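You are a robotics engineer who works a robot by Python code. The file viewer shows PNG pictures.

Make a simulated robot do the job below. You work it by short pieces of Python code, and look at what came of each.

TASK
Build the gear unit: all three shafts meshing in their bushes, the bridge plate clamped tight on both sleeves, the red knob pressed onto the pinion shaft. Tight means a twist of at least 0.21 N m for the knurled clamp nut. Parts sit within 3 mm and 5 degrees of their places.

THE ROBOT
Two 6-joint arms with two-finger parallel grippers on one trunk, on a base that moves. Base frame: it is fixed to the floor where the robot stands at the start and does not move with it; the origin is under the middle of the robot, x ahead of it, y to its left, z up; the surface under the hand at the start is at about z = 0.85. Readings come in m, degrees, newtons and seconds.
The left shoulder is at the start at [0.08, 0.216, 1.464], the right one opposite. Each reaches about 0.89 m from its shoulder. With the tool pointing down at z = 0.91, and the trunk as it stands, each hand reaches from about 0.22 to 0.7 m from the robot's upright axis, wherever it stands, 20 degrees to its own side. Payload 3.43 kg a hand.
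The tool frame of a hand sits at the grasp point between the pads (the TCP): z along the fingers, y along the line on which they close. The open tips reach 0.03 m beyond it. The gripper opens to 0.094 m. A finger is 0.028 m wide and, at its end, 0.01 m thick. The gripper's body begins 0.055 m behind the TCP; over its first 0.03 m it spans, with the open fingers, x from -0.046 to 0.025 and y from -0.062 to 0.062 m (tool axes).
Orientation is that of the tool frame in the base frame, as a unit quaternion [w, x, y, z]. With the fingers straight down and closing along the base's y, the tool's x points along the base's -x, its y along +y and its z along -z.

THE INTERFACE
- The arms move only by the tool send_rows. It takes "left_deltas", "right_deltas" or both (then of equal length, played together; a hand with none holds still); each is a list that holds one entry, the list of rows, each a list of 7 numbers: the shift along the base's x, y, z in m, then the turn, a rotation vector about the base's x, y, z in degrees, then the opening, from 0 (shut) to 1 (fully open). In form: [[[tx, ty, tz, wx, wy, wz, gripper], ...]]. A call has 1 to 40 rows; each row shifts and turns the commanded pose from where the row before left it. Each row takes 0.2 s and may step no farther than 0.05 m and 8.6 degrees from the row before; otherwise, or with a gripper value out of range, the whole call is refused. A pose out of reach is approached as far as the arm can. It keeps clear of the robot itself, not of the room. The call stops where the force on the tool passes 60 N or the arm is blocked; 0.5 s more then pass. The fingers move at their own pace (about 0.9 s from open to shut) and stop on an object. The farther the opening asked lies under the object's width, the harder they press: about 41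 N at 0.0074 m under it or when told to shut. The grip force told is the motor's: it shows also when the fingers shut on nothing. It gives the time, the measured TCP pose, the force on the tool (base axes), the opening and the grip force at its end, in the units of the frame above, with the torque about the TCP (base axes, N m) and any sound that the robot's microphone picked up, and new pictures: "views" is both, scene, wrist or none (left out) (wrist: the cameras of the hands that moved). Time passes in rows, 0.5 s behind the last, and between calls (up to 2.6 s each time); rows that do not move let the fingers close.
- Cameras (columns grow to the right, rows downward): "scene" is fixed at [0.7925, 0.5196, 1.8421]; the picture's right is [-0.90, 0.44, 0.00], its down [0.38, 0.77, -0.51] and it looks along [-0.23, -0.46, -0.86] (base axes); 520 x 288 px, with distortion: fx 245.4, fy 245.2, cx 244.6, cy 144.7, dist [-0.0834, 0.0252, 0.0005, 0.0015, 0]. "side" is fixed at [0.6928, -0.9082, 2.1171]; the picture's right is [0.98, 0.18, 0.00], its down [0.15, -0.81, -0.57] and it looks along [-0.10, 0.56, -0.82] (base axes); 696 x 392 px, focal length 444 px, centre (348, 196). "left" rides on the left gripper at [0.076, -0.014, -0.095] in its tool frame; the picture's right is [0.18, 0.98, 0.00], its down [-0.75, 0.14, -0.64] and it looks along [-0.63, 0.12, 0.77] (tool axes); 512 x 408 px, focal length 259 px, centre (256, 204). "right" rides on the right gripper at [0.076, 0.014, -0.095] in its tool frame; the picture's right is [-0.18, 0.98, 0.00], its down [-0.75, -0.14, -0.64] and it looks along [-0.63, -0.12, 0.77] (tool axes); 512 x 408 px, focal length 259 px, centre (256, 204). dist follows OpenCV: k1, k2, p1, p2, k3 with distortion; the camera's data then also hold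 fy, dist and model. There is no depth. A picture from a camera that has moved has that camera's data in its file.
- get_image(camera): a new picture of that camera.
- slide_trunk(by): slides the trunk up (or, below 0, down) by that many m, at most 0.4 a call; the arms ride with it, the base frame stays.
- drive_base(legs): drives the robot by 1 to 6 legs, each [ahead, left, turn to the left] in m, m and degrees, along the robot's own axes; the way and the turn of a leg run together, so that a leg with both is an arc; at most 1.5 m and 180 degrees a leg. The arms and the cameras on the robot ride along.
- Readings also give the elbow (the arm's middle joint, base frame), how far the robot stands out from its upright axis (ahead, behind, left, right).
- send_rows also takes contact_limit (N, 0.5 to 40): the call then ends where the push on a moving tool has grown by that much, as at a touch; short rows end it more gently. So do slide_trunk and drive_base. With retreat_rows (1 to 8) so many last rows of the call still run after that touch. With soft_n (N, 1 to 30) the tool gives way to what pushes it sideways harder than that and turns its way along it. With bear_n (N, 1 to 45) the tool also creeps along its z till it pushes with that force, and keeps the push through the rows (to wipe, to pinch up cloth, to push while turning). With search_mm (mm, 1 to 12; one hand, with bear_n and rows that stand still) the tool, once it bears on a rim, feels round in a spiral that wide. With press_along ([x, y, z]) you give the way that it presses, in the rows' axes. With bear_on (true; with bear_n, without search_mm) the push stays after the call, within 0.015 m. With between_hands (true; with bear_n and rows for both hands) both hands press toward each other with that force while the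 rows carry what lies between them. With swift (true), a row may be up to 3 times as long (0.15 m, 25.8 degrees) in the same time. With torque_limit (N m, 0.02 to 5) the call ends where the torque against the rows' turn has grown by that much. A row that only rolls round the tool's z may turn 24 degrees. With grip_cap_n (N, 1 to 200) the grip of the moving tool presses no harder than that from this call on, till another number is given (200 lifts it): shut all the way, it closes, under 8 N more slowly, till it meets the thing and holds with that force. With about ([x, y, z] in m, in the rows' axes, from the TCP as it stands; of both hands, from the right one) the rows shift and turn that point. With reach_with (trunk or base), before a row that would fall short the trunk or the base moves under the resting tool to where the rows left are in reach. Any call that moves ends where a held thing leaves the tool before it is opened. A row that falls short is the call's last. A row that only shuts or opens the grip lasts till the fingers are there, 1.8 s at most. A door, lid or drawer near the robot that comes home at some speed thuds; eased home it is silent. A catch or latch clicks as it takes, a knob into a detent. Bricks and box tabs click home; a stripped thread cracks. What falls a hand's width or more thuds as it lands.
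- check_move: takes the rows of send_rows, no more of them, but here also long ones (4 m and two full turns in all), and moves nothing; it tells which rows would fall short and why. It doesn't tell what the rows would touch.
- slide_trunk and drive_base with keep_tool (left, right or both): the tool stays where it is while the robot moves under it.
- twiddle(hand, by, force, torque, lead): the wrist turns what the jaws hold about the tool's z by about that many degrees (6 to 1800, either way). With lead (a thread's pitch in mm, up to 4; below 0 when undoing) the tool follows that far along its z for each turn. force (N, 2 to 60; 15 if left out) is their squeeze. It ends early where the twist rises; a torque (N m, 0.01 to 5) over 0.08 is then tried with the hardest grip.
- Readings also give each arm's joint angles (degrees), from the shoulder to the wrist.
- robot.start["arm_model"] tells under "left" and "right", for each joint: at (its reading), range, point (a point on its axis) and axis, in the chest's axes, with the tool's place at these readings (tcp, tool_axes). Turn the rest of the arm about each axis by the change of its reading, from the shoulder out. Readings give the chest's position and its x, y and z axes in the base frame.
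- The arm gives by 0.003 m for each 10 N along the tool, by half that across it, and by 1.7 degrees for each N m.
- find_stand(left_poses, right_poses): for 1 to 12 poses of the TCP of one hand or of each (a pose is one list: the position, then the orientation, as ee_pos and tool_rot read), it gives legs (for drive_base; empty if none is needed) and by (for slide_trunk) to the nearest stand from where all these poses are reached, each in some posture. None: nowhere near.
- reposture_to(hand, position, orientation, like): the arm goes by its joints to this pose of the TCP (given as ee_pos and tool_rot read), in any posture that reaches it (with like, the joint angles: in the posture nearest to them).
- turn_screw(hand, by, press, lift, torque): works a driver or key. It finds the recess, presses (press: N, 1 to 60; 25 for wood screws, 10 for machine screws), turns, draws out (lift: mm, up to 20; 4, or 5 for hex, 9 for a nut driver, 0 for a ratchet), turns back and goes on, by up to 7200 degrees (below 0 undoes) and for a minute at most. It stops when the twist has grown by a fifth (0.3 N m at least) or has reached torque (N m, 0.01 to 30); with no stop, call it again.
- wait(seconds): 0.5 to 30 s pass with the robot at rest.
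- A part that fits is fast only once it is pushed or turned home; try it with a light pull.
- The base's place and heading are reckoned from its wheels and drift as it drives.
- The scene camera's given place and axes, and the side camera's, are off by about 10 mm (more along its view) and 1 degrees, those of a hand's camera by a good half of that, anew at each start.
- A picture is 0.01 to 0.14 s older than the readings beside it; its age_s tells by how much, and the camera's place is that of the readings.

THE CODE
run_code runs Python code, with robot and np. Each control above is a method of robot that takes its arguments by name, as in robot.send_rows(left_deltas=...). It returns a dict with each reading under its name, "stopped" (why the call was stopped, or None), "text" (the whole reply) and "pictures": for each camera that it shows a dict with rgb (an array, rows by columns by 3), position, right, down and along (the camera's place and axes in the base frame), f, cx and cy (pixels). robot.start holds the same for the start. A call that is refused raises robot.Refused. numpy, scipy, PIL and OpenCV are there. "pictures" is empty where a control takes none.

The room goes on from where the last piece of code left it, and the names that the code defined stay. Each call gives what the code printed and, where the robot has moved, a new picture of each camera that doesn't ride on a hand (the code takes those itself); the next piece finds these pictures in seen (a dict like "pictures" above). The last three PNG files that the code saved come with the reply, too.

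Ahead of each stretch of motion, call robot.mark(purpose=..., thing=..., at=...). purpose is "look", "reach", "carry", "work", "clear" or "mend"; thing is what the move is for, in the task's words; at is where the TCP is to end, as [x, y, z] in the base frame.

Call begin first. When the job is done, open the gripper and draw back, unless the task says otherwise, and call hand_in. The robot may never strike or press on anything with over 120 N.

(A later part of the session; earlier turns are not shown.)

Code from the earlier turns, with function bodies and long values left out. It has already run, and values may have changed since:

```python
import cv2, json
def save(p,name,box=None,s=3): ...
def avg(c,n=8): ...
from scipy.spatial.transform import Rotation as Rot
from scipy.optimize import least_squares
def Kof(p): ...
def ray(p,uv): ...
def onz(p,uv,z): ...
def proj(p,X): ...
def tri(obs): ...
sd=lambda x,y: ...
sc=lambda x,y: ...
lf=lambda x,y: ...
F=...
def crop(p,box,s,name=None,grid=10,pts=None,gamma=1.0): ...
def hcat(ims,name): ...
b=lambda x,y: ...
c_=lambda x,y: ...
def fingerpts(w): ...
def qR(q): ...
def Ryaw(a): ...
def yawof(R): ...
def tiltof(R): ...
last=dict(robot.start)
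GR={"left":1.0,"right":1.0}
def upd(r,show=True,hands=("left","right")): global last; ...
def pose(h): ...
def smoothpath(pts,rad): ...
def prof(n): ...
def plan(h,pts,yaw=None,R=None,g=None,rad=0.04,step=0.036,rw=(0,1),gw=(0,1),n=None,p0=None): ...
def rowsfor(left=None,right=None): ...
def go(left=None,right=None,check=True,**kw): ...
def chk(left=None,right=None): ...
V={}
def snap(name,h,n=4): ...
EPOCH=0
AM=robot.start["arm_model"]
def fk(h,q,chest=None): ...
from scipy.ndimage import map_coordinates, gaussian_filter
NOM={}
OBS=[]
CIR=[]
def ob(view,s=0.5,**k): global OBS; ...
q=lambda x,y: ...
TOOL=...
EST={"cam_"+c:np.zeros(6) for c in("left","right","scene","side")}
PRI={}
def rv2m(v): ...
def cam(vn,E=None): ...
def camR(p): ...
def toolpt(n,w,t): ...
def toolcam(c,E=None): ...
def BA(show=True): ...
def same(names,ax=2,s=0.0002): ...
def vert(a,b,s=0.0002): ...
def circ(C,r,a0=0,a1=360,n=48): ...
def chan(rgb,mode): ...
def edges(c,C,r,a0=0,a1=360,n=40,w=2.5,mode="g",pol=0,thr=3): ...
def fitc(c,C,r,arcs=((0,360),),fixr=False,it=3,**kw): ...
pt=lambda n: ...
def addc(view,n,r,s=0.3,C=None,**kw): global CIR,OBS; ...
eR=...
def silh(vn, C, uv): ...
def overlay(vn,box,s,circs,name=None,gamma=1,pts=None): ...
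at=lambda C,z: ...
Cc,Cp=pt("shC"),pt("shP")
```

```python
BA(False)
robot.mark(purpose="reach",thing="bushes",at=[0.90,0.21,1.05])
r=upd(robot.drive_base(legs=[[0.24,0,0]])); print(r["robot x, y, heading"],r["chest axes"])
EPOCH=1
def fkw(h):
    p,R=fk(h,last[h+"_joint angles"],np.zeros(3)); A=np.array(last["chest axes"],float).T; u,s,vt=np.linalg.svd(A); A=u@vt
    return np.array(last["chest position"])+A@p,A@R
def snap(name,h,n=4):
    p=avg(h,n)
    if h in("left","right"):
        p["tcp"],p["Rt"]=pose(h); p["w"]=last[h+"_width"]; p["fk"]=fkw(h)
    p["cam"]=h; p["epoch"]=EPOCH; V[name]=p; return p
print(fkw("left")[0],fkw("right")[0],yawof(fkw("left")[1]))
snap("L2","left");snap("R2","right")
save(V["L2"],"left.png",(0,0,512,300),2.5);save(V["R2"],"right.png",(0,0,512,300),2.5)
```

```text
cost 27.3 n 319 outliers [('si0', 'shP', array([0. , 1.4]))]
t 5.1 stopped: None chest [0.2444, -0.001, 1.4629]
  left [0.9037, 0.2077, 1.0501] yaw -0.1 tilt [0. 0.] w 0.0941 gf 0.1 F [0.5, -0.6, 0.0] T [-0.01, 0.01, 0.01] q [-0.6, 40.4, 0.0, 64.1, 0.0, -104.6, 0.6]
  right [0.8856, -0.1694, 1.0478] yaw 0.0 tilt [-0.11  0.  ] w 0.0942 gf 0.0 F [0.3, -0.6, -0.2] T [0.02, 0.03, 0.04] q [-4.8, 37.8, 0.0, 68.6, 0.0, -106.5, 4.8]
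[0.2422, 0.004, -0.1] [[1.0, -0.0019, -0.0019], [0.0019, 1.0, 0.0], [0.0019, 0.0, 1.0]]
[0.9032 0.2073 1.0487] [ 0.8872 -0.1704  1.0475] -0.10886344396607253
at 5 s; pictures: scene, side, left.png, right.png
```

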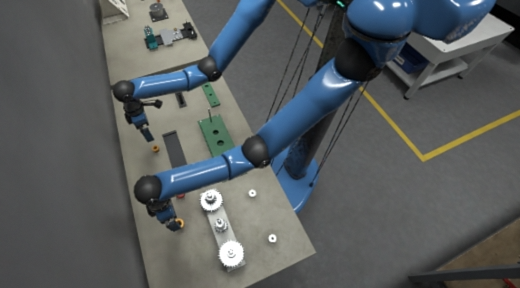

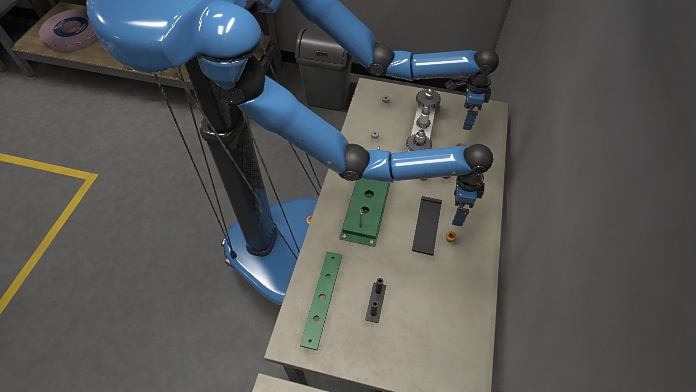

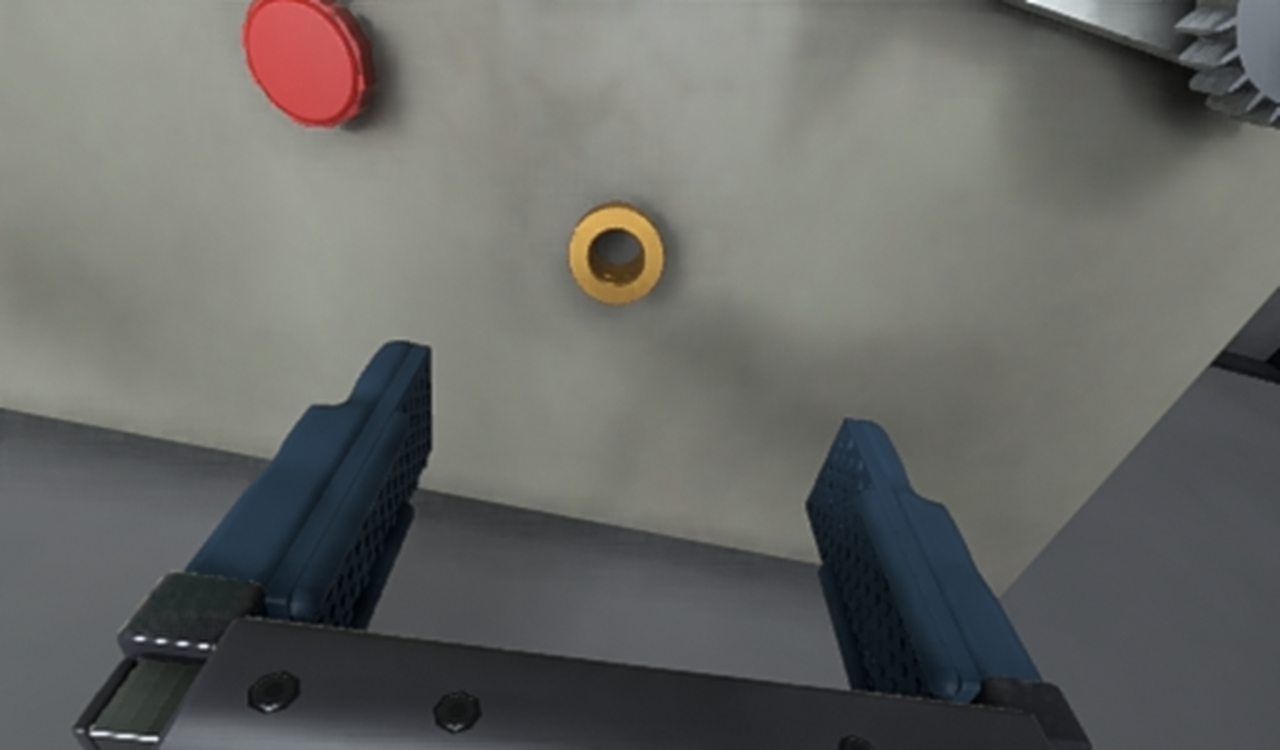

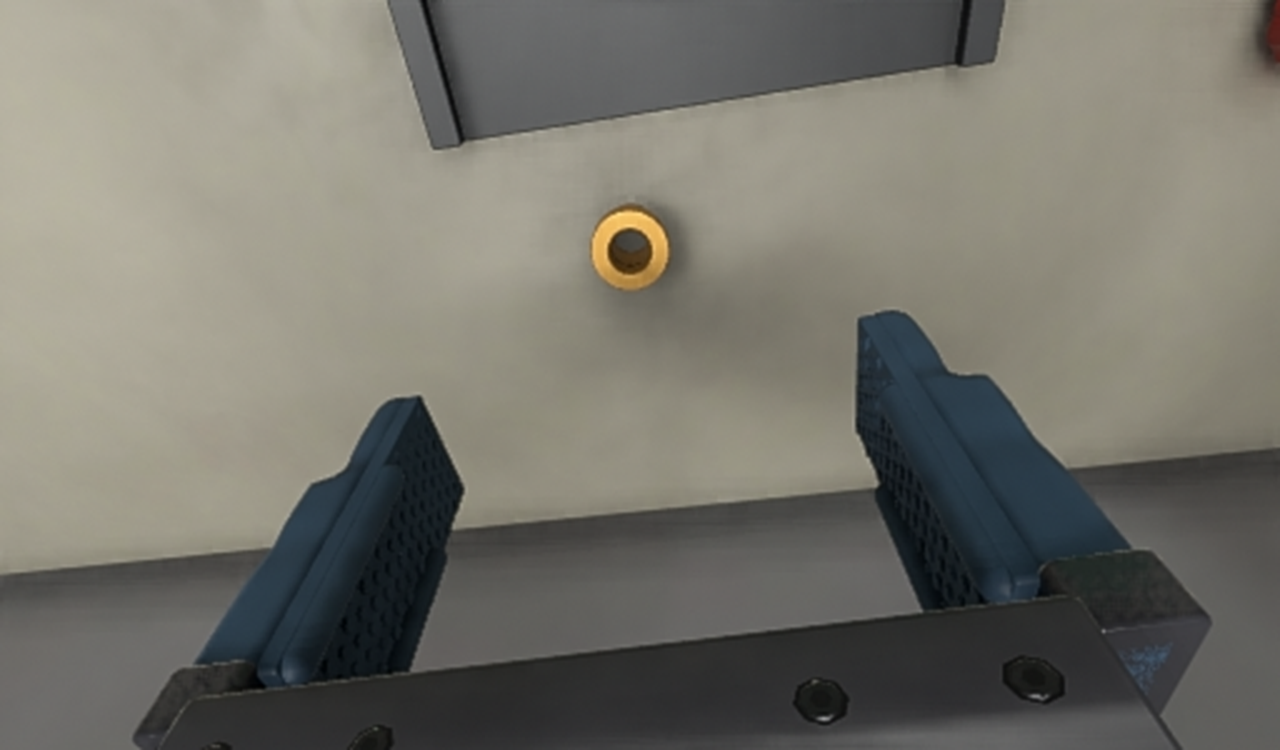

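```python
EST["ep"]=np.zeros(3)
for k in("L2","R2"): EST["v_"+k]=np.zeros(6)
C=onz(cam("L2"),q(616,256),0.8722); print(C,pt("bushB"))
C2=onz(cam("R2"),q(630,250),0.8722); print(C2,pt("bushC"))
C3=onz(cam("L2"),q(304,60),0.867); print(C3,pt("knob"))
e1=addc("L2","bushB",0.0195,C=C,mode="rb",pol=-1,arcs=((-120,120),))
e2=addc("R2","bushC",0.0157,C=C2,mode="rb",pol=-1,arcs=((-120,120),))
addc("L1","bushB",0.0195,mode="rb",pol=-1,arcs=((-95,95),));addc("R1","bushC",0.0157,mode="rb",pol=-1,arcs=((-95,95),))
addc("R1","bushA",0.0177,mode="rb",pol=-1,arcs=((-80,110),))
ob("L2",0.7,knob=q(303,61))
ob("R2",0.7,trayRf=q(432,150),trayLf=q(996,61)); ob("R1",0.7,trayRf=q(583,570)); ob("L1",0.7,trayLf=q(160,497))
ob("sc0",0.6,trayRf=sc(137,399),trayLf=sc(193,579))
BA(["cam_l","cam_r","ep","bush","bore","knob","tray","v_","stud"])
hcat([crop(V["L2"],(215,70,280,135),8,pts=e1),crop(V["R2"],(220,68,285,133),8,pts=e2)],"a.png")
B=pt("bushA"); overlay("R1",(425,140,490,230),10,[(B,0.0177),(at(B,B[2]-0.006),0.0177),(at(B,0.85),0.0137)],"b.png")
```

```text
[0.9125 0.1992 0.8722] [0.9103 0.2012 0.8722]
[ 0.8979 -0.1781  0.8722] [ 0.895  -0.1747  0.8721]
[0.8669 0.0786 0.867 ] [0.8635 0.0818 0.8667]
L2 bushB [0.9132 0.1995 0.8722] dia 0.0396 30 sd 0.07 mm
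R2 bushC [ 0.8985 -0.1782  0.8722] dia 0.0316 30 sd 0.07 mm
L1 bushB [0.9118 0.2014 0.8722] dia 0.0384 19 sd 0.20 mm
R1 bushC [ 0.8984 -0.175   0.8721] dia 0.0303 16 sd 0.15 mm
R1 bushA [0.7899 0.0578 0.8722] dia 0.0354 19 sd 0.16 mm
cost 36.8 n 432 outliers [('si0', 'shP', array([-0. ,  1.4])), ('L0', 'f0', array([ 0.5, -1.1]))]
cam_left [ 0.0075  0.0007 -0.003  -0.0047 -0.0052 -0.0052] sd mm [0.4 0.3 0.8 2.9 1.9 1.5]
cam_right [-0.0007  0.0012  0.0008 -0.0057 -0.0102  0.0033] sd mm [0.4 0.3 0.8 2.9 2.2 1.3]
ep [ 0.0025 -0.0019 -0.0008] sd mm [1.  2.3 3.5]
p_boreS [0.6203 0.0017 0.8734] sd mm [0.9 1.1 1. ]
p_boreL [ 0.6161 -0.0673  0.8735] sd mm [0.9 1.1 1. ]
p_boreM [ 0.6121 -0.1331  0.8734] sd mm [1.  1.1 1. ]
p_studLtop [0.6241 0.0637 0.9729] sd mm [0.9 1.3 1.3]
p_studLbot [0.6241 0.0638 0.8734] sd mm [0.9 1.3 1. ]
p_studRtop [ 0.6081 -0.1992  0.9729] sd mm [1.1 1.2 1.3]
p_studRbot [ 0.6081 -0.1992  0.8734] sd mm [1.1 1.2 1. ]
p_bushA [0.7917 0.0541 0.8735] sd mm [0.9 1.  1.5]
p_bushB [0.9131 0.1991 0.8737] sd mm [0.8 0.6 1.5]
p_bushC [ 0.8982 -0.1778  0.8734] sd mm [0.7 0.6 1.5]
p_knob [0.8672 0.0785 0.8677] sd mm [0.9 0.8 1.7]
v_L0 [-0.0001  0.0001  0.0002 -0.0007 -0.0005 -0.    ] sd mm [0.4 0.4 0.4 1.  1.  0.9]
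v_L1 [-0.      0.0001  0.0001 -0.      0.0002  0.0003] sd mm [0.4 0.4 0.4 0.9 1.  1. ]
v_R0 [ 0.     -0.0003 -0.     -0.0001 -0.     -0.0001] sd mm [0.5 0.5 0.5 1.  1.  1. ]
v_R1 [ 0.0001  0.0001 -0.0002  0.0001  0.0001 -0.0006] sd mm [0.4 0.4 0.5 0.9 1.  1. ]
r_boreM [0.0138] sd mm [0.1]
r_boreL [0.0161] sd mm [0.1]
r_boreS [0.0121] sd mm [0.1]
v_L2 [ 0.     -0.0002 -0.0001 -0.0001 -0.     -0.0001] sd mm [0.5 0.5 0.5 1.  1.  1. ]
v_R2 [-0.      0.0002 -0.0001  0.0001  0.      0.0001] sd mm [0.5 0.5 0.5 1.  1.  1. ]
r_bushB [0.0196] sd mm [0.2]
r_bushC [0.0156] sd mm [0.2]
r_bushA [0.0175] sd mm [0.4]
p_trayRf [ 0.8501 -0.2476  0.8576] sd mm [1.  1.2 2.3]
p_trayLf [ 0.8618 -0.037   0.8605] sd mm [0.9 0.8 1.6]
at 5 s; pictures: a.png, b.png
```

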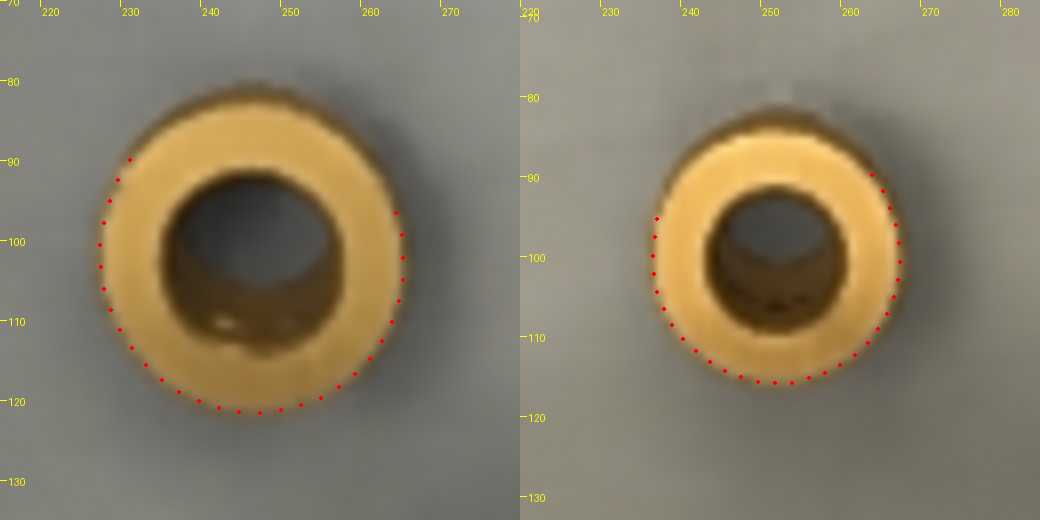

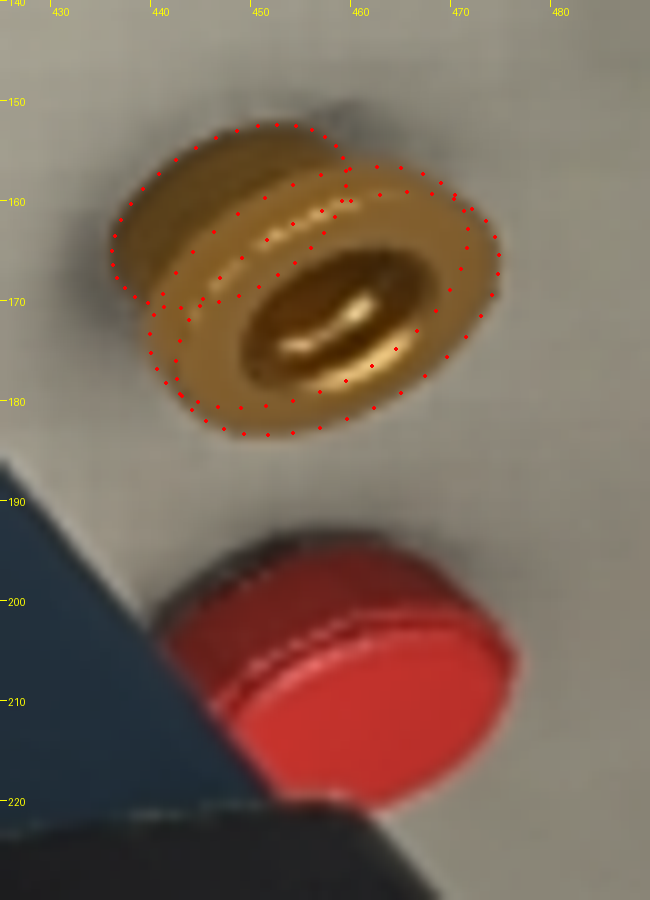

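```python
def pose(h): return fkw(h)
robot.mark(purpose="reach",thing="bushes",at=[0.913,0.199,0.897])
r=upd(robot.slide_trunk(by=-0.035))
B,Cb=pt("bushB"),pt("bushC")
Lm=dict(pts=[at(B,0.96),at(B,0.925)],yaw=0,g=0.66); Rm=dict(pts=[at(Cb,0.96),at(Cb,0.925)],yaw=0,g=0.58)
print(robot.check_move(**rowsfor(dict(pts=[at(B,0.895)]),dict(pts=[at(Cb,0.895)])))["text"])
go(Lm,Rm); print(pose("left")[0],pose("right")[0])
snap("L3","left");snap("R3","right")
hcat([overlay("L3",(130,90,370,270),3,[(B,0.0198)]),overlay("R3",(140,90,380,270),3,[(Cb,0.0158)])],"a.png")
```

```text
t 6.2 stopped: None chest [0.24, -0.0005, 1.4292]
  left [0.9003, 0.2081, 1.0153] yaw -0.1 tilt [ 0.11 -0.  ] w 0.0941 gf 0.1 F [-0.2, -0.3, -0.6] T [-0.02, -0.02, 0.02] q [-0.6, 40.3, 0.0, 64.0, 0.0, -104.4, 0.6]
  right [0.8849, -0.1701, 1.0141] yaw 0.0 tilt [-0.11  0.  ] w 0.0942 gf 0.1 F [-0.2, -0.6, 0.3] T [0.01, 0.02, -0.02] q [-4.8, 37.8, 0.0, 68.4, 0.0, -106.2, 4.8]
every row is in reach
t 7.4 stopped: None chest [0.2414, -0.001, 1.4296]
  left [0.9145, 0.1997, 0.9252] yaw -0.1 tilt [ 0.11 -0.23] w 0.0624 gf 0.1 F [-0.4, 0.2, 0.4] T [0.01, 0.03, 0.02] q [-1.3, 44.4, 0.0, 40.2, 0.2, -84.5, 1.2]
  right [0.8996, -0.1787, 0.9243] yaw -0.1 tilt [-0.23 -0.11] w 0.0539 gf 0.0 F [-0.1, 0.5, 0.5] T [0.01, 0.01, -0.02] q [-3.9, 41.0, 0.0, 46.5, 0.0, -87.8, 3.9]
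  | left joints allow a turn about the tool's z of: [170.0, -170.0]
  | right joints allow a turn about the tool's z of: [160.0, -170.0]
[0.9143 0.1991 0.925 ] [ 0.8997 -0.1784  0.9247]
at 7 s; pictures: scene, side, a.png
```

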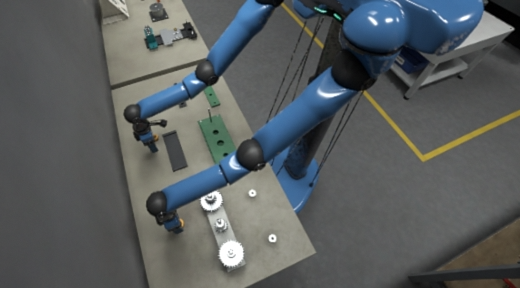

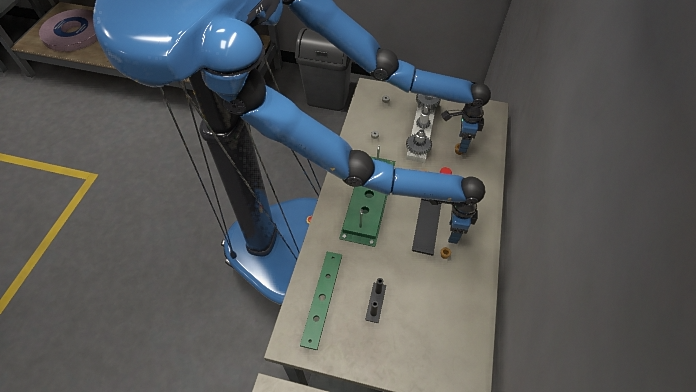

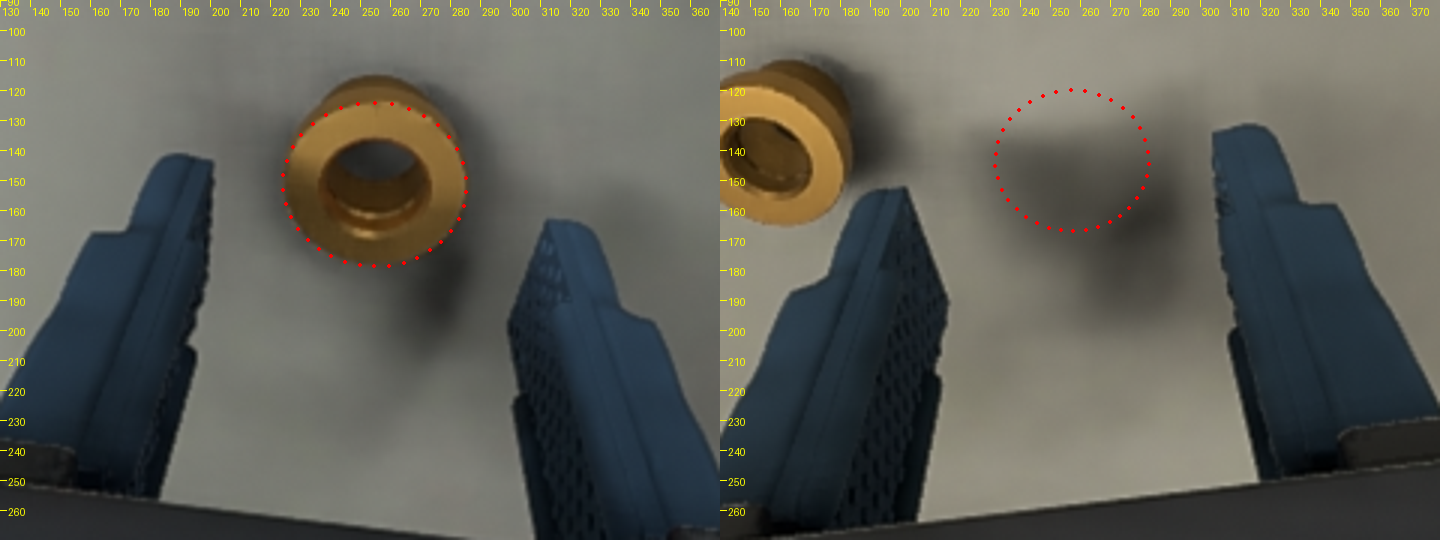

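```python
snap("si3","side");snap("sc3","scene");snap("R3","right")
C=onz(cam("R3"),(155.5,141),0.8735); print(C)
C,r_,e,s=fitc(cam("R3"),C,0.0158,arcs=((-120,120),),mode="rb",pol=-1,w=4); print(C,2*r_,s)
hcat([crop(V["si0"],(290,75,490,360),3,grid=0),crop(V["si3"],(290,75,490,360),3,grid=0)],"a.png")
overlay("R3",(0,0,512,300),2.5,[(C,r_)],"b.png")
save(V["si3"],"c.png",None,2)
```

```text
[ 0.8836 -0.2385  0.8735]
[ 0.885  -0.2392  0.8735] 0.03111247169407882 7.953739793150473e-05
at 7 s; pictures: a.png, b.png, c.png
```

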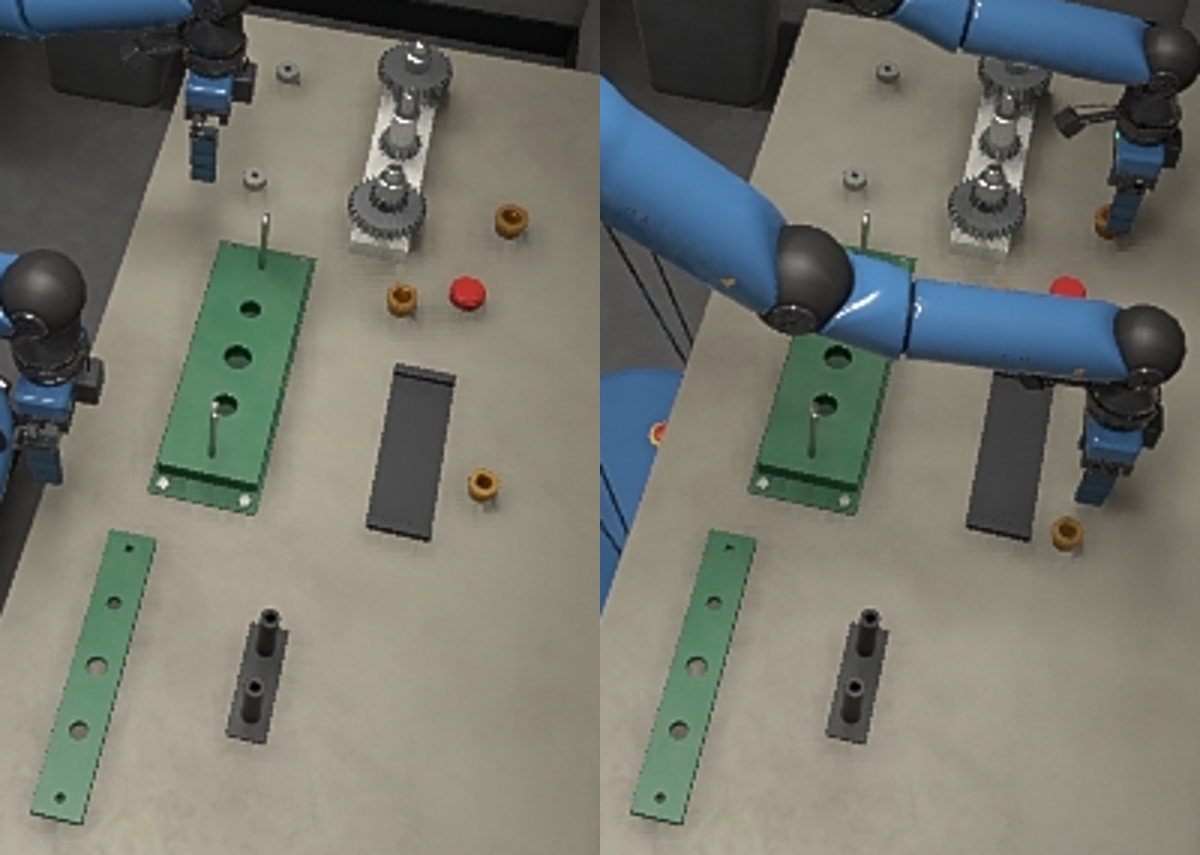

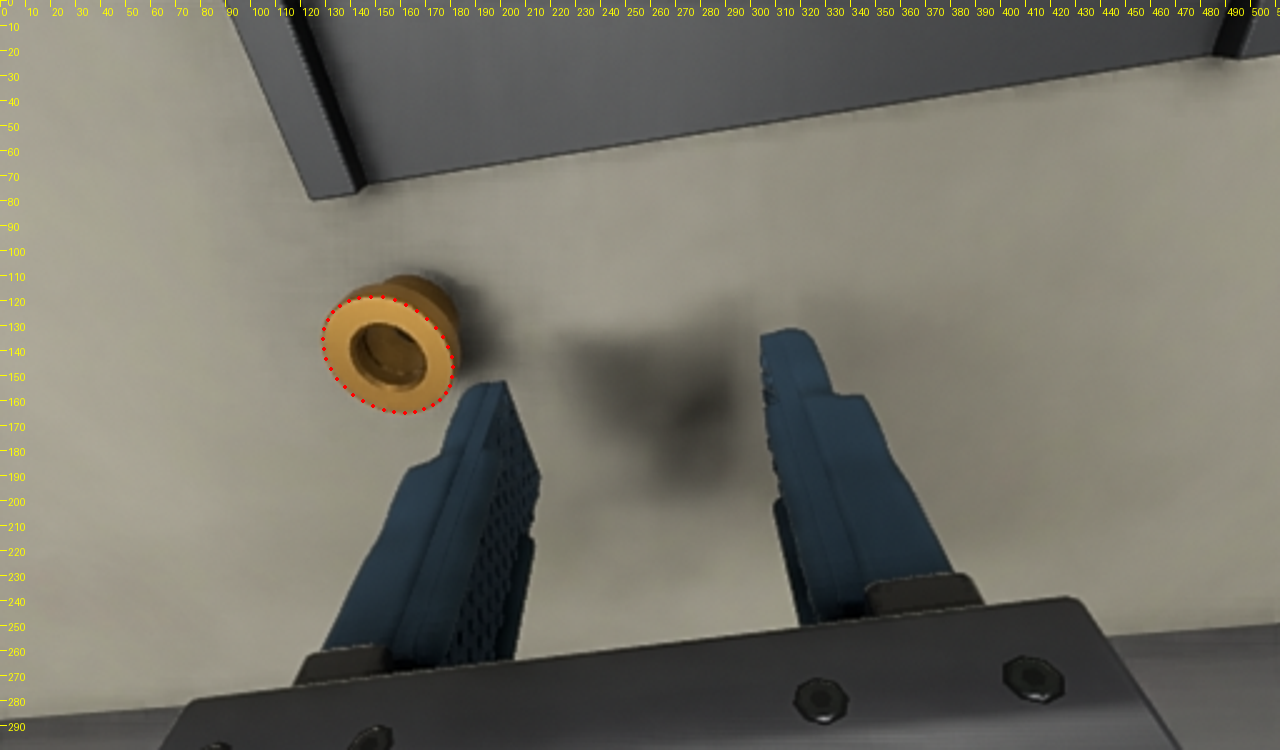

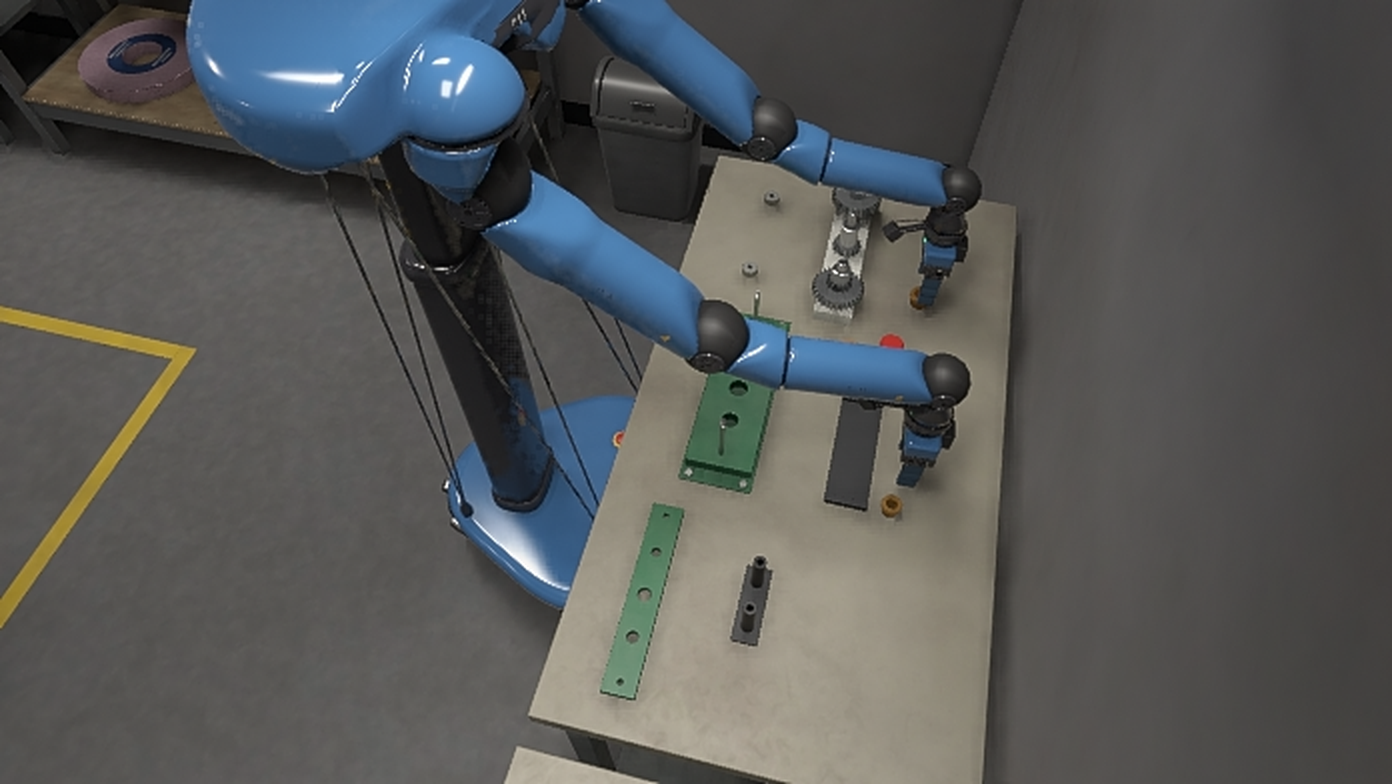

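```python
r=robot.get_image(camera="left"); print([k for k in r]); print(r["text"])
for k in["L2","R2","L3","R3"]:
    p,R=V[k]["fk"]; print(k,R.T@(V[k]["position"]-p),Rot.from_matrix(NOM[V[k]["cam"]][1].T@R.T@camR(V[k])).as_rotvec(degrees=True))
addc("L3","bushB",0.0198,mode="rb",pol=-1,arcs=((-115,115),))
addc("R3","bushC2",0.0156,C=C,mode="rb",pol=-1,arcs=((-130,90),))
ob("R3",0.7,trayRf=q(311,200))
PRI["bu"]=same(["bushA","bushB","bushC","bushC2"],s=0.0002)
hcat([crop(V["L3"],(180,130,220,200),9,gamma=0.7),crop(V["L3"],(290,150,330,220),9,gamma=0.7),crop(V["R3"],(185,140,225,210),9,gamma=0.7),crop(V["R3"],(290,120,330,190),9,gamma=0.7)],"a.png")
BA(["cam_l","cam_r","ep","bush","bore","v_"])
```

```text
['stopped', 'text', 'taken', 'pictures']
taken
L2 [ 0.0766 -0.013  -0.0958] [-0.0169  0.0384  0.0529]
R2 [ 0.0765  0.0153 -0.0958] [-0.0916  0.0609  0.0891]
L3 [ 0.0764 -0.0138 -0.0946] [-0.1236  0.082  -0.0898]
R3 [ 0.0772  0.015  -0.094 ] [0.0519 0.0107 0.115 ]
L3 bushB [0.9126 0.1991 0.8737] dia 0.0394 28 sd 0.12 mm
R3 bushC2 [ 0.8849 -0.2391  0.8735] dia 0.0312 27 sd 0.07 mm
cost 38.8 n 486 outliers [('si0', 'shP', array([0. , 1.4])), ('L0', 'f0', array([ 0.5, -1.1]))]
cam_left [ 0.0075  0.0007 -0.003  -0.0045 -0.0054 -0.0053] sd mm [0.4 0.3 0.8 2.3 1.8 1.4]
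cam_right [-0.0007  0.0012  0.0008 -0.0059 -0.01    0.0033] sd mm [0.4 0.3 0.8 2.4 2.1 1.3]
ep [ 0.0025 -0.0025  0.0001] sd mm [0.9 2.1 3.2]
p_boreS [0.6203 0.0014 0.8735] sd mm [0.8 1.  1. ]
p_boreL [ 0.6161 -0.0676  0.8735] sd mm [0.8 1.  1. ]
p_boreM [ 0.6122 -0.1334  0.8735] sd mm [0.9 1.  1. ]
p_bushA [0.7916 0.0541 0.8736] sd mm [0.8 0.9 1.3]
p_bushB [0.9128 0.1991 0.8736] sd mm [0.6 0.4 1.3]
p_bushC [ 0.8982 -0.1778  0.8736] sd mm [0.6 0.6 1.3]
v_L0 [-0.0001  0.0001  0.0003 -0.0007 -0.0005 -0.    ] sd mm [0.4 0.4 0.4 1.  1.  0.9]
v_L1 [-0.      0.0001  0.0002 -0.      0.0001  0.0003] sd mm [0.4 0.4 0.4 0.9 1.  1. ]
v_R0 [ 0.     -0.0003 -0.     -0.0001 -0.     -0.0002] sd mm [0.5 0.5 0.5 1.  1.  1. ]
v_R1 [ 0.0001  0.0001 -0.0002  0.0001  0.0001 -0.0006] sd mm [0.4 0.4 0.5 0.9 1.  1. ]
r_boreM [0.0138] sd mm [0.1]
r_boreL [0.0161] sd mm [0.1]
r_boreS [0.0121] sd mm [0.1]
v_L2 [-0.0001 -0.0002 -0.0001 -0.0001  0.0001 -0.0001] sd mm [0.4 0.4 0.5 1.  1.  1. ]
v_R2 [ 0.0001  0.0002 -0.      0.0001 -0.      0.0002] sd mm [0.4 0.4 0.5 1.  1.  1. ]
r_bushB [0.0197] sd mm [0.1]
r_bushC [0.0156] sd mm [0.2]
r_bushA [0.0175] sd mm [0.4]
r_bushC2 [0.0156] sd mm [0.2]
p_bushC2 [ 0.8848 -0.2391  0.8736] sd mm [0.7 0.8 1.3]
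v_L3 [ 0.0002 -0.      0.     -0.0001 -0.      0.    ] sd mm [0.4 0.4 0.5 1.  1.  1. ]
v_R3 [-0.0001  0.     -0.      0.      0.     -0.    ] sd mm [0.4 0.5 0.5 1.  1.  1. ]
at 7 s; pictures: a.png
```

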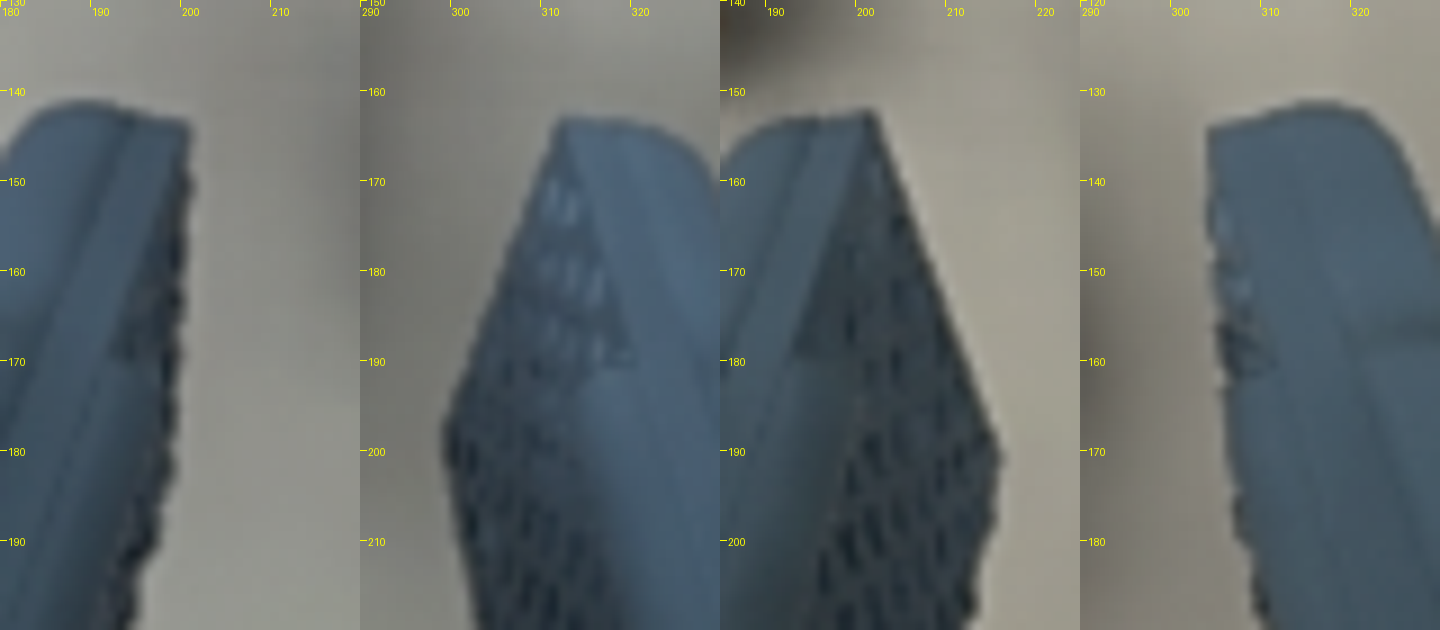

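```python
TOOL["L3"]=dict(n0=(201.2,143.2),n1=(312,162.8),f1=(298.8,197.8)); TOOL["R3"]=dict(n0=(202.2,152),f0=(216.4,190),n1=(303.9,134))
BA(["cam_l","cam_r","tool","p_bush","p_bore"])
def go(left=None,right=None,tail=None,**kw):
    a=rowsfor(left,right)
    if tail:
        for k in a: a[k][0]+= [list(t) for t in tail[k[:-7]]]
    r=robot.send_rows(**a,**kw)
    for k,v in a.items(): GR[k[:-7]]=v[0][-1][6]
    upd(r,hands=[k[:-7] for k in a])
    for k in a: p,R=pose(k[:-7]); print("  fk",k[:-7],p,"yaw %.2f"%yawof(R),"tilt",np.round(tiltof(R),2))
    return r
Z=lambda g:[0,0,0,0,0,0,g]
B,Cb=pt("bushB"),pt("bushC2"); zg=B[2]-0.0065+0.03
robot.mark(purpose="reach",thing="bushes",at=list(at(B,zg)))
r=go(dict(pts=[at(B,0.915),at(B,zg)],yaw=0,g=0.6),dict(pts=[at(Cb,0.922),at(Cb,zg)],yaw=0,g=0.54,rad=0.015,step=0.02),tail=dict(left=[Z(0.6),Z(0)],right=[Z(0.54),Z(0)]))
snap("L4","left");snap("R4","right")
hcat([overlay("L4",(170,110,340,240),4,[(B,0.0198)]),overlay("R4",(170,110,340,240),4,[(Cb,0.0158)])],"a.png")
```

```text
cost 44.1 n 498 outliers [('si0', 'shP', array([0. , 1.4])), ('L0', 'f0', array([ 0.4, -1.7])), ('R0', 'f1', array([ 0.4, -1.4]))]
cam_left [ 0.0072  0.0007 -0.0028 -0.0046 -0.0051 -0.0055] sd mm [0.4 0.3 0.8 2.3 1.7 1.4]
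cam_right [-0.001   0.0011  0.0009 -0.0062 -0.0097  0.0032] sd mm [0.4 0.3 0.7 2.3 2.  1.3]
tool [ 0.0133  0.0301  0.0245  0.0381 -0.0622  0.0247  0.0208 -0.0622] sd mm [0.1 0.7 0.6 0.4 0.8 0.7 0.3 0.8]
p_boreS [0.6206 0.0014 0.8733] sd mm [0.8 1.  1. ]
p_boreL [ 0.6164 -0.0675  0.8734] sd mm [0.8 1.  1. ]
p_boreM [ 0.6125 -0.1334  0.8733] sd mm [0.9 1.  1. ]
p_bushA [0.792  0.0541 0.8735] sd mm [0.8 0.9 1.3]
p_bushB [0.9132 0.1991 0.8735] sd mm [0.6 0.4 1.3]
p_bushC [ 0.8986 -0.1777  0.8735] sd mm [0.6 0.6 1.3]
p_bushC2 [ 0.8852 -0.2391  0.8735] sd mm [0.7 0.8 1.3]
t 10.8 stopped: None chest [0.2386, 0.0007, 1.4292]
  left [0.9138, 0.1989, 0.8976] yaw 0.5 tilt [0.11 0.23] w 0.0392 gf 41.4 F [0.2, 0.4, 4.2] T [-0.01, -0.02, -0.01] q [-1.5, 48.0, 0.0, 27.9, -0.2, -76.0, 2.0]
  right [0.8869, -0.2388, 0.9067] yaw 0.2 tilt [ 0.8  -0.34] w 0.0 gf 31.6 F [2.6, -0.6, 13.6] T [-0.04, 0.06, 0.0] q [2.1, 37.9, 0.0, 48.4, -0.3, -85.7, -2.3]
  | left joints allow a turn about the tool's z of: [170.0, -170.0]
  | right joints allow a turn about the tool's z of: [170.0, -170.0]
  fk left [0.9123 0.2    0.8975] yaw 0.35 tilt [0.03 0.17]
  fk right [ 0.8871 -0.2381  0.9052] yaw 0.13 tilt [ 0.72 -0.35]
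at 11 s; pictures: scene, side, a.png
```

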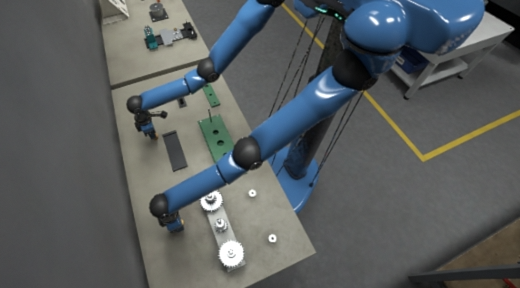

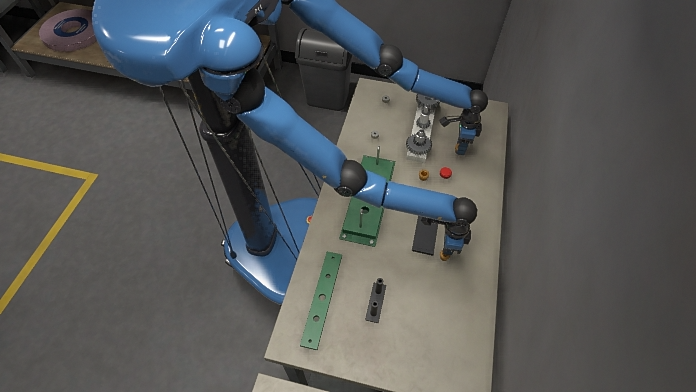

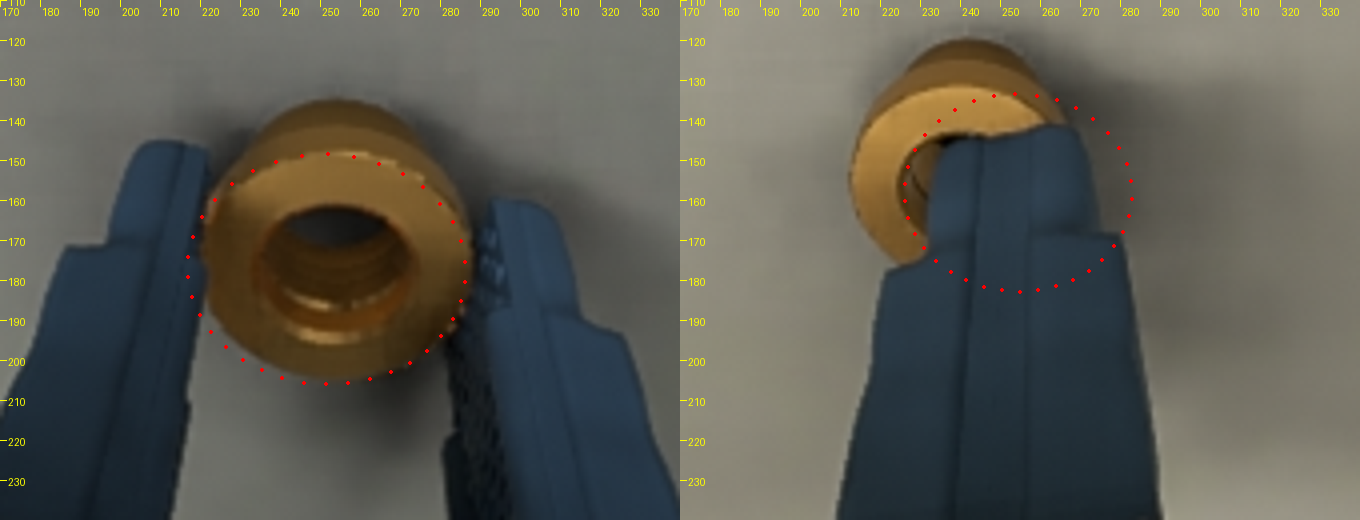

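```python
C=onz(cam("R4"),(240,157),0.8735)
C,r_,e,s=fitc(cam("R4"),C,0.0156,arcs=((170,300),),mode="rb",pol=-1,w=3,fixr=True); print(C,2*r_,s)
robot.mark(purpose="mend",thing="small bush",at=list(at(C,0.92)))
dx,dy=C[:2]-Cb[:2]
rows=[[0,0,0.012,0,0,0,0],[0,0,0.008,0,0,0,0.2],[dx/2,dy/2,0.003,0,0,0,0.45],[dx/2,dy/2,0,0,0,0,0.62],Z(0.62)]
r=upd(robot.send_rows(right_deltas=[rows])); GR["right"]=0.62; print(pose("right")[0],pose("left")[0])
snap("R5","right")
C,r_,e,s=fitc(cam("R5"),C,0.0156,arcs=((-115,115),),mode="rb",pol=-1,w=4); print(C,2*r_,s)
overlay("R5",(170,90,340,240),4,[(C,r_)],"a.png")
```

```text
[ 0.8825 -0.2461  0.8735] 0.0312 8.407722566169625e-05
t 11.8 stopped: None chest [0.2404, -0.0011, 1.4305]
  left [0.9148, 0.1972, 0.8983] yaw 0.5 tilt [0.11 0.23] w 0.0392 gf 40.8 F [-0.7, 0.8, 5.6] T [-0.02, -0.02, 0.0] q [-1.5, 48.0, 0.0, 28.1, -0.2, -76.1, 2.0]
  right [0.8814, -0.2457, 0.9212] yaw 0.2 tilt [ 0.57 -0.11] w 0.0589 gf 0.0 F [0.3, 0.4, -0.2] T [-0.04, 0.02, 0.0] q [2.8, 35.8, 0.0, 55.1, -0.1, -90.4, -3.1]
  | right joints allow a turn about the tool's z of: [170.0, -170.0]
[ 0.8812 -0.2455  0.9218] [0.9141 0.1985 0.899 ]
[ 0.881  -0.246   0.8735] 0.031665248898613226 6.826715321955043e-05
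at 12 s; pictures: scene, side, a.png
```

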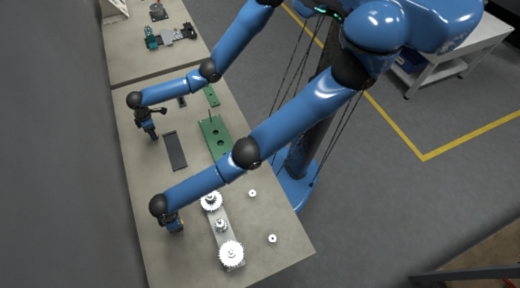

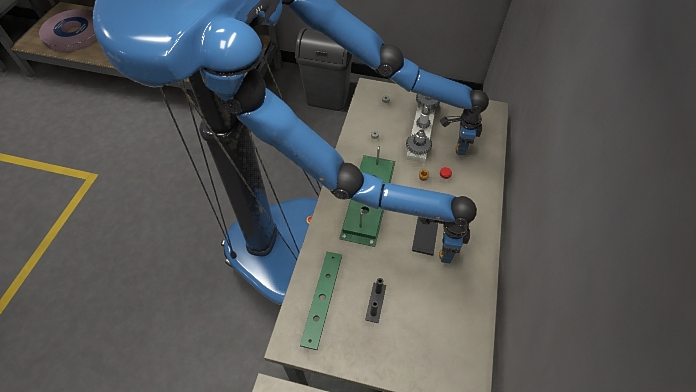

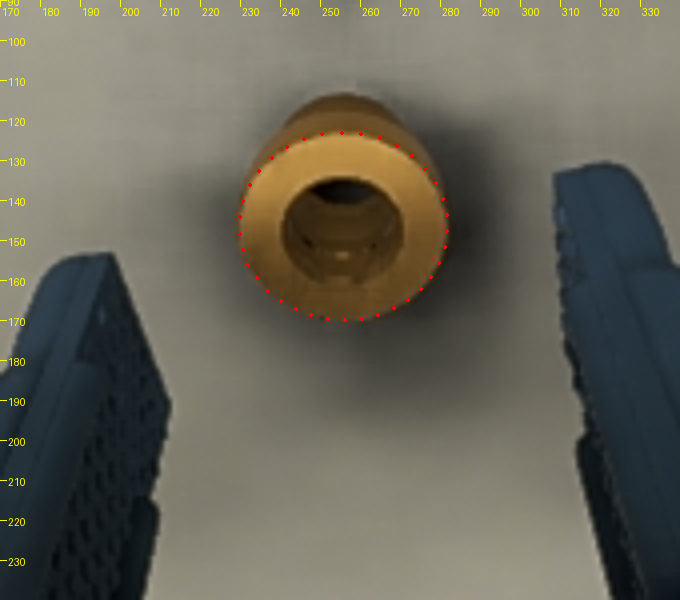

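```python
robot.mark(purpose="reach",thing="small bush",at=list(at(C,zg)))
r=go(right=dict(pts=[at(C,zg)],yaw=0,g=0.55,step=0.012),tail=dict(right=[Z(0.55),Z(0)]))
snap("R6","right")
overlay("R6",(170,110,340,240),4,[(C,0.0158)],"a.png")
```

```text
t 14.2 stopped: None chest [0.2404, -0.001, 1.4305]
  right [0.8811, -0.246, 0.8959] yaw -0.1 tilt [-0.11  0.23] w 0.0309 gf 41.4 F [-0.4, 0.0, -0.1] T [-0.02, 0.0, -0.02] q [3.0, 37.2, 0.0, 48.1, 0.3, -85.5, -3.0]
  | right joints allow a turn about the tool's z of: [170.0, -170.0]
  fk right [ 0.8806 -0.246   0.8969] yaw -0.12 tilt [-0.14  0.32]
at 14 s; pictures: scene, side, a.png
```

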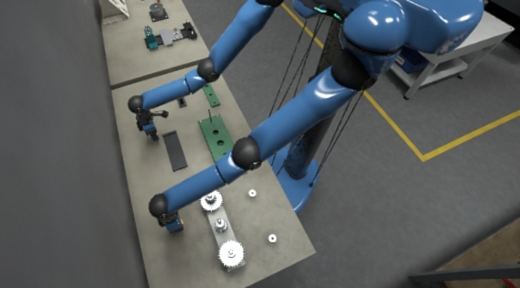

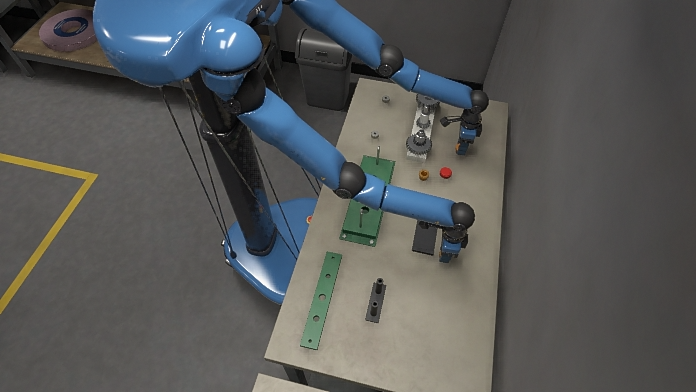

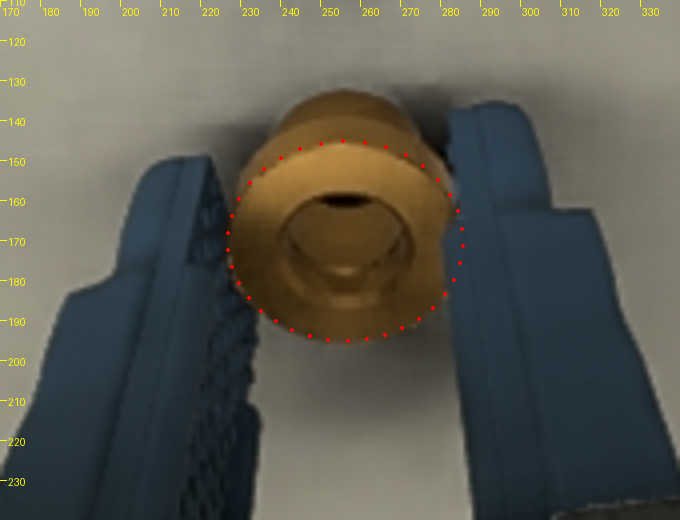

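```python
robot.mark(purpose="carry",thing="small bush",at=list(at(pt("boreS"),0.903)))
r=upd(robot.slide_trunk(by=0.075))
S_=pt("boreS")
Rm=dict(pts=[[0.72,-0.06,0.965],at(S_,0.942)],yaw=86,rad=0.08,rw=(0,0.85))
c=robot.check_move(**rowsfor(right=Rm)); print(c["text"])
if "every row" in c["text"]:
    go(right=Rm,tail=dict(right=[Z(0),Z(0)]))
    snap("R7","right")
    overlay("R7",(0,0,512,300),2.5,[(pt("boreS"),0.012),(pt("boreL"),0.016),(pt("studLtop"),0.004),(pt("studLbot"),0.004)],"a.png")
```

```text
t 15.7 stopped: None chest [0.2425, -0.0008, 1.5022]
  left [0.915, 0.1981, 0.9706] yaw 0.5 tilt [-0.    0.23] w 0.0392 gf 41.5 F [-0.2, 0.5, -1.2] T [-0.01, -0.01, 0.02] q [-1.5, 47.5, 0.0, 29.4, -0.2, -76.9, 2.0]
  right [0.8826, -0.2453, 0.9704] yaw -0.1 tilt [-0.23  0.23] w 0.0309 gf 40.6 F [0.2, 0.0, 0.0] T [-0.02, 0.0, 0.03] q [3.0, 37.1, 0.0, 48.7, 0.2, -86.0, -2.9]
every row is in reach
t 19.5 stopped: None chest [0.2423, -0.0006, 1.5022]
  right [0.6199, 0.0011, 0.9431] yaw 86.0 tilt [-0.33 -0.15] w 0.0309 gf 41.0 F [0.1, 0.4, -0.6] T [-0.02, -0.01, -0.01] q [-36.1, 2.3, 0.0, 95.4, 0.1, -97.9, -49.9]
  | right joints allow a turn about the tool's z of: [220.0, -120.0]
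  fk right [0.621  0.0016 0.9425] yaw 85.91 tilt [-0.23 -0.04]
at 20 s; pictures: scene, side, a.png
```

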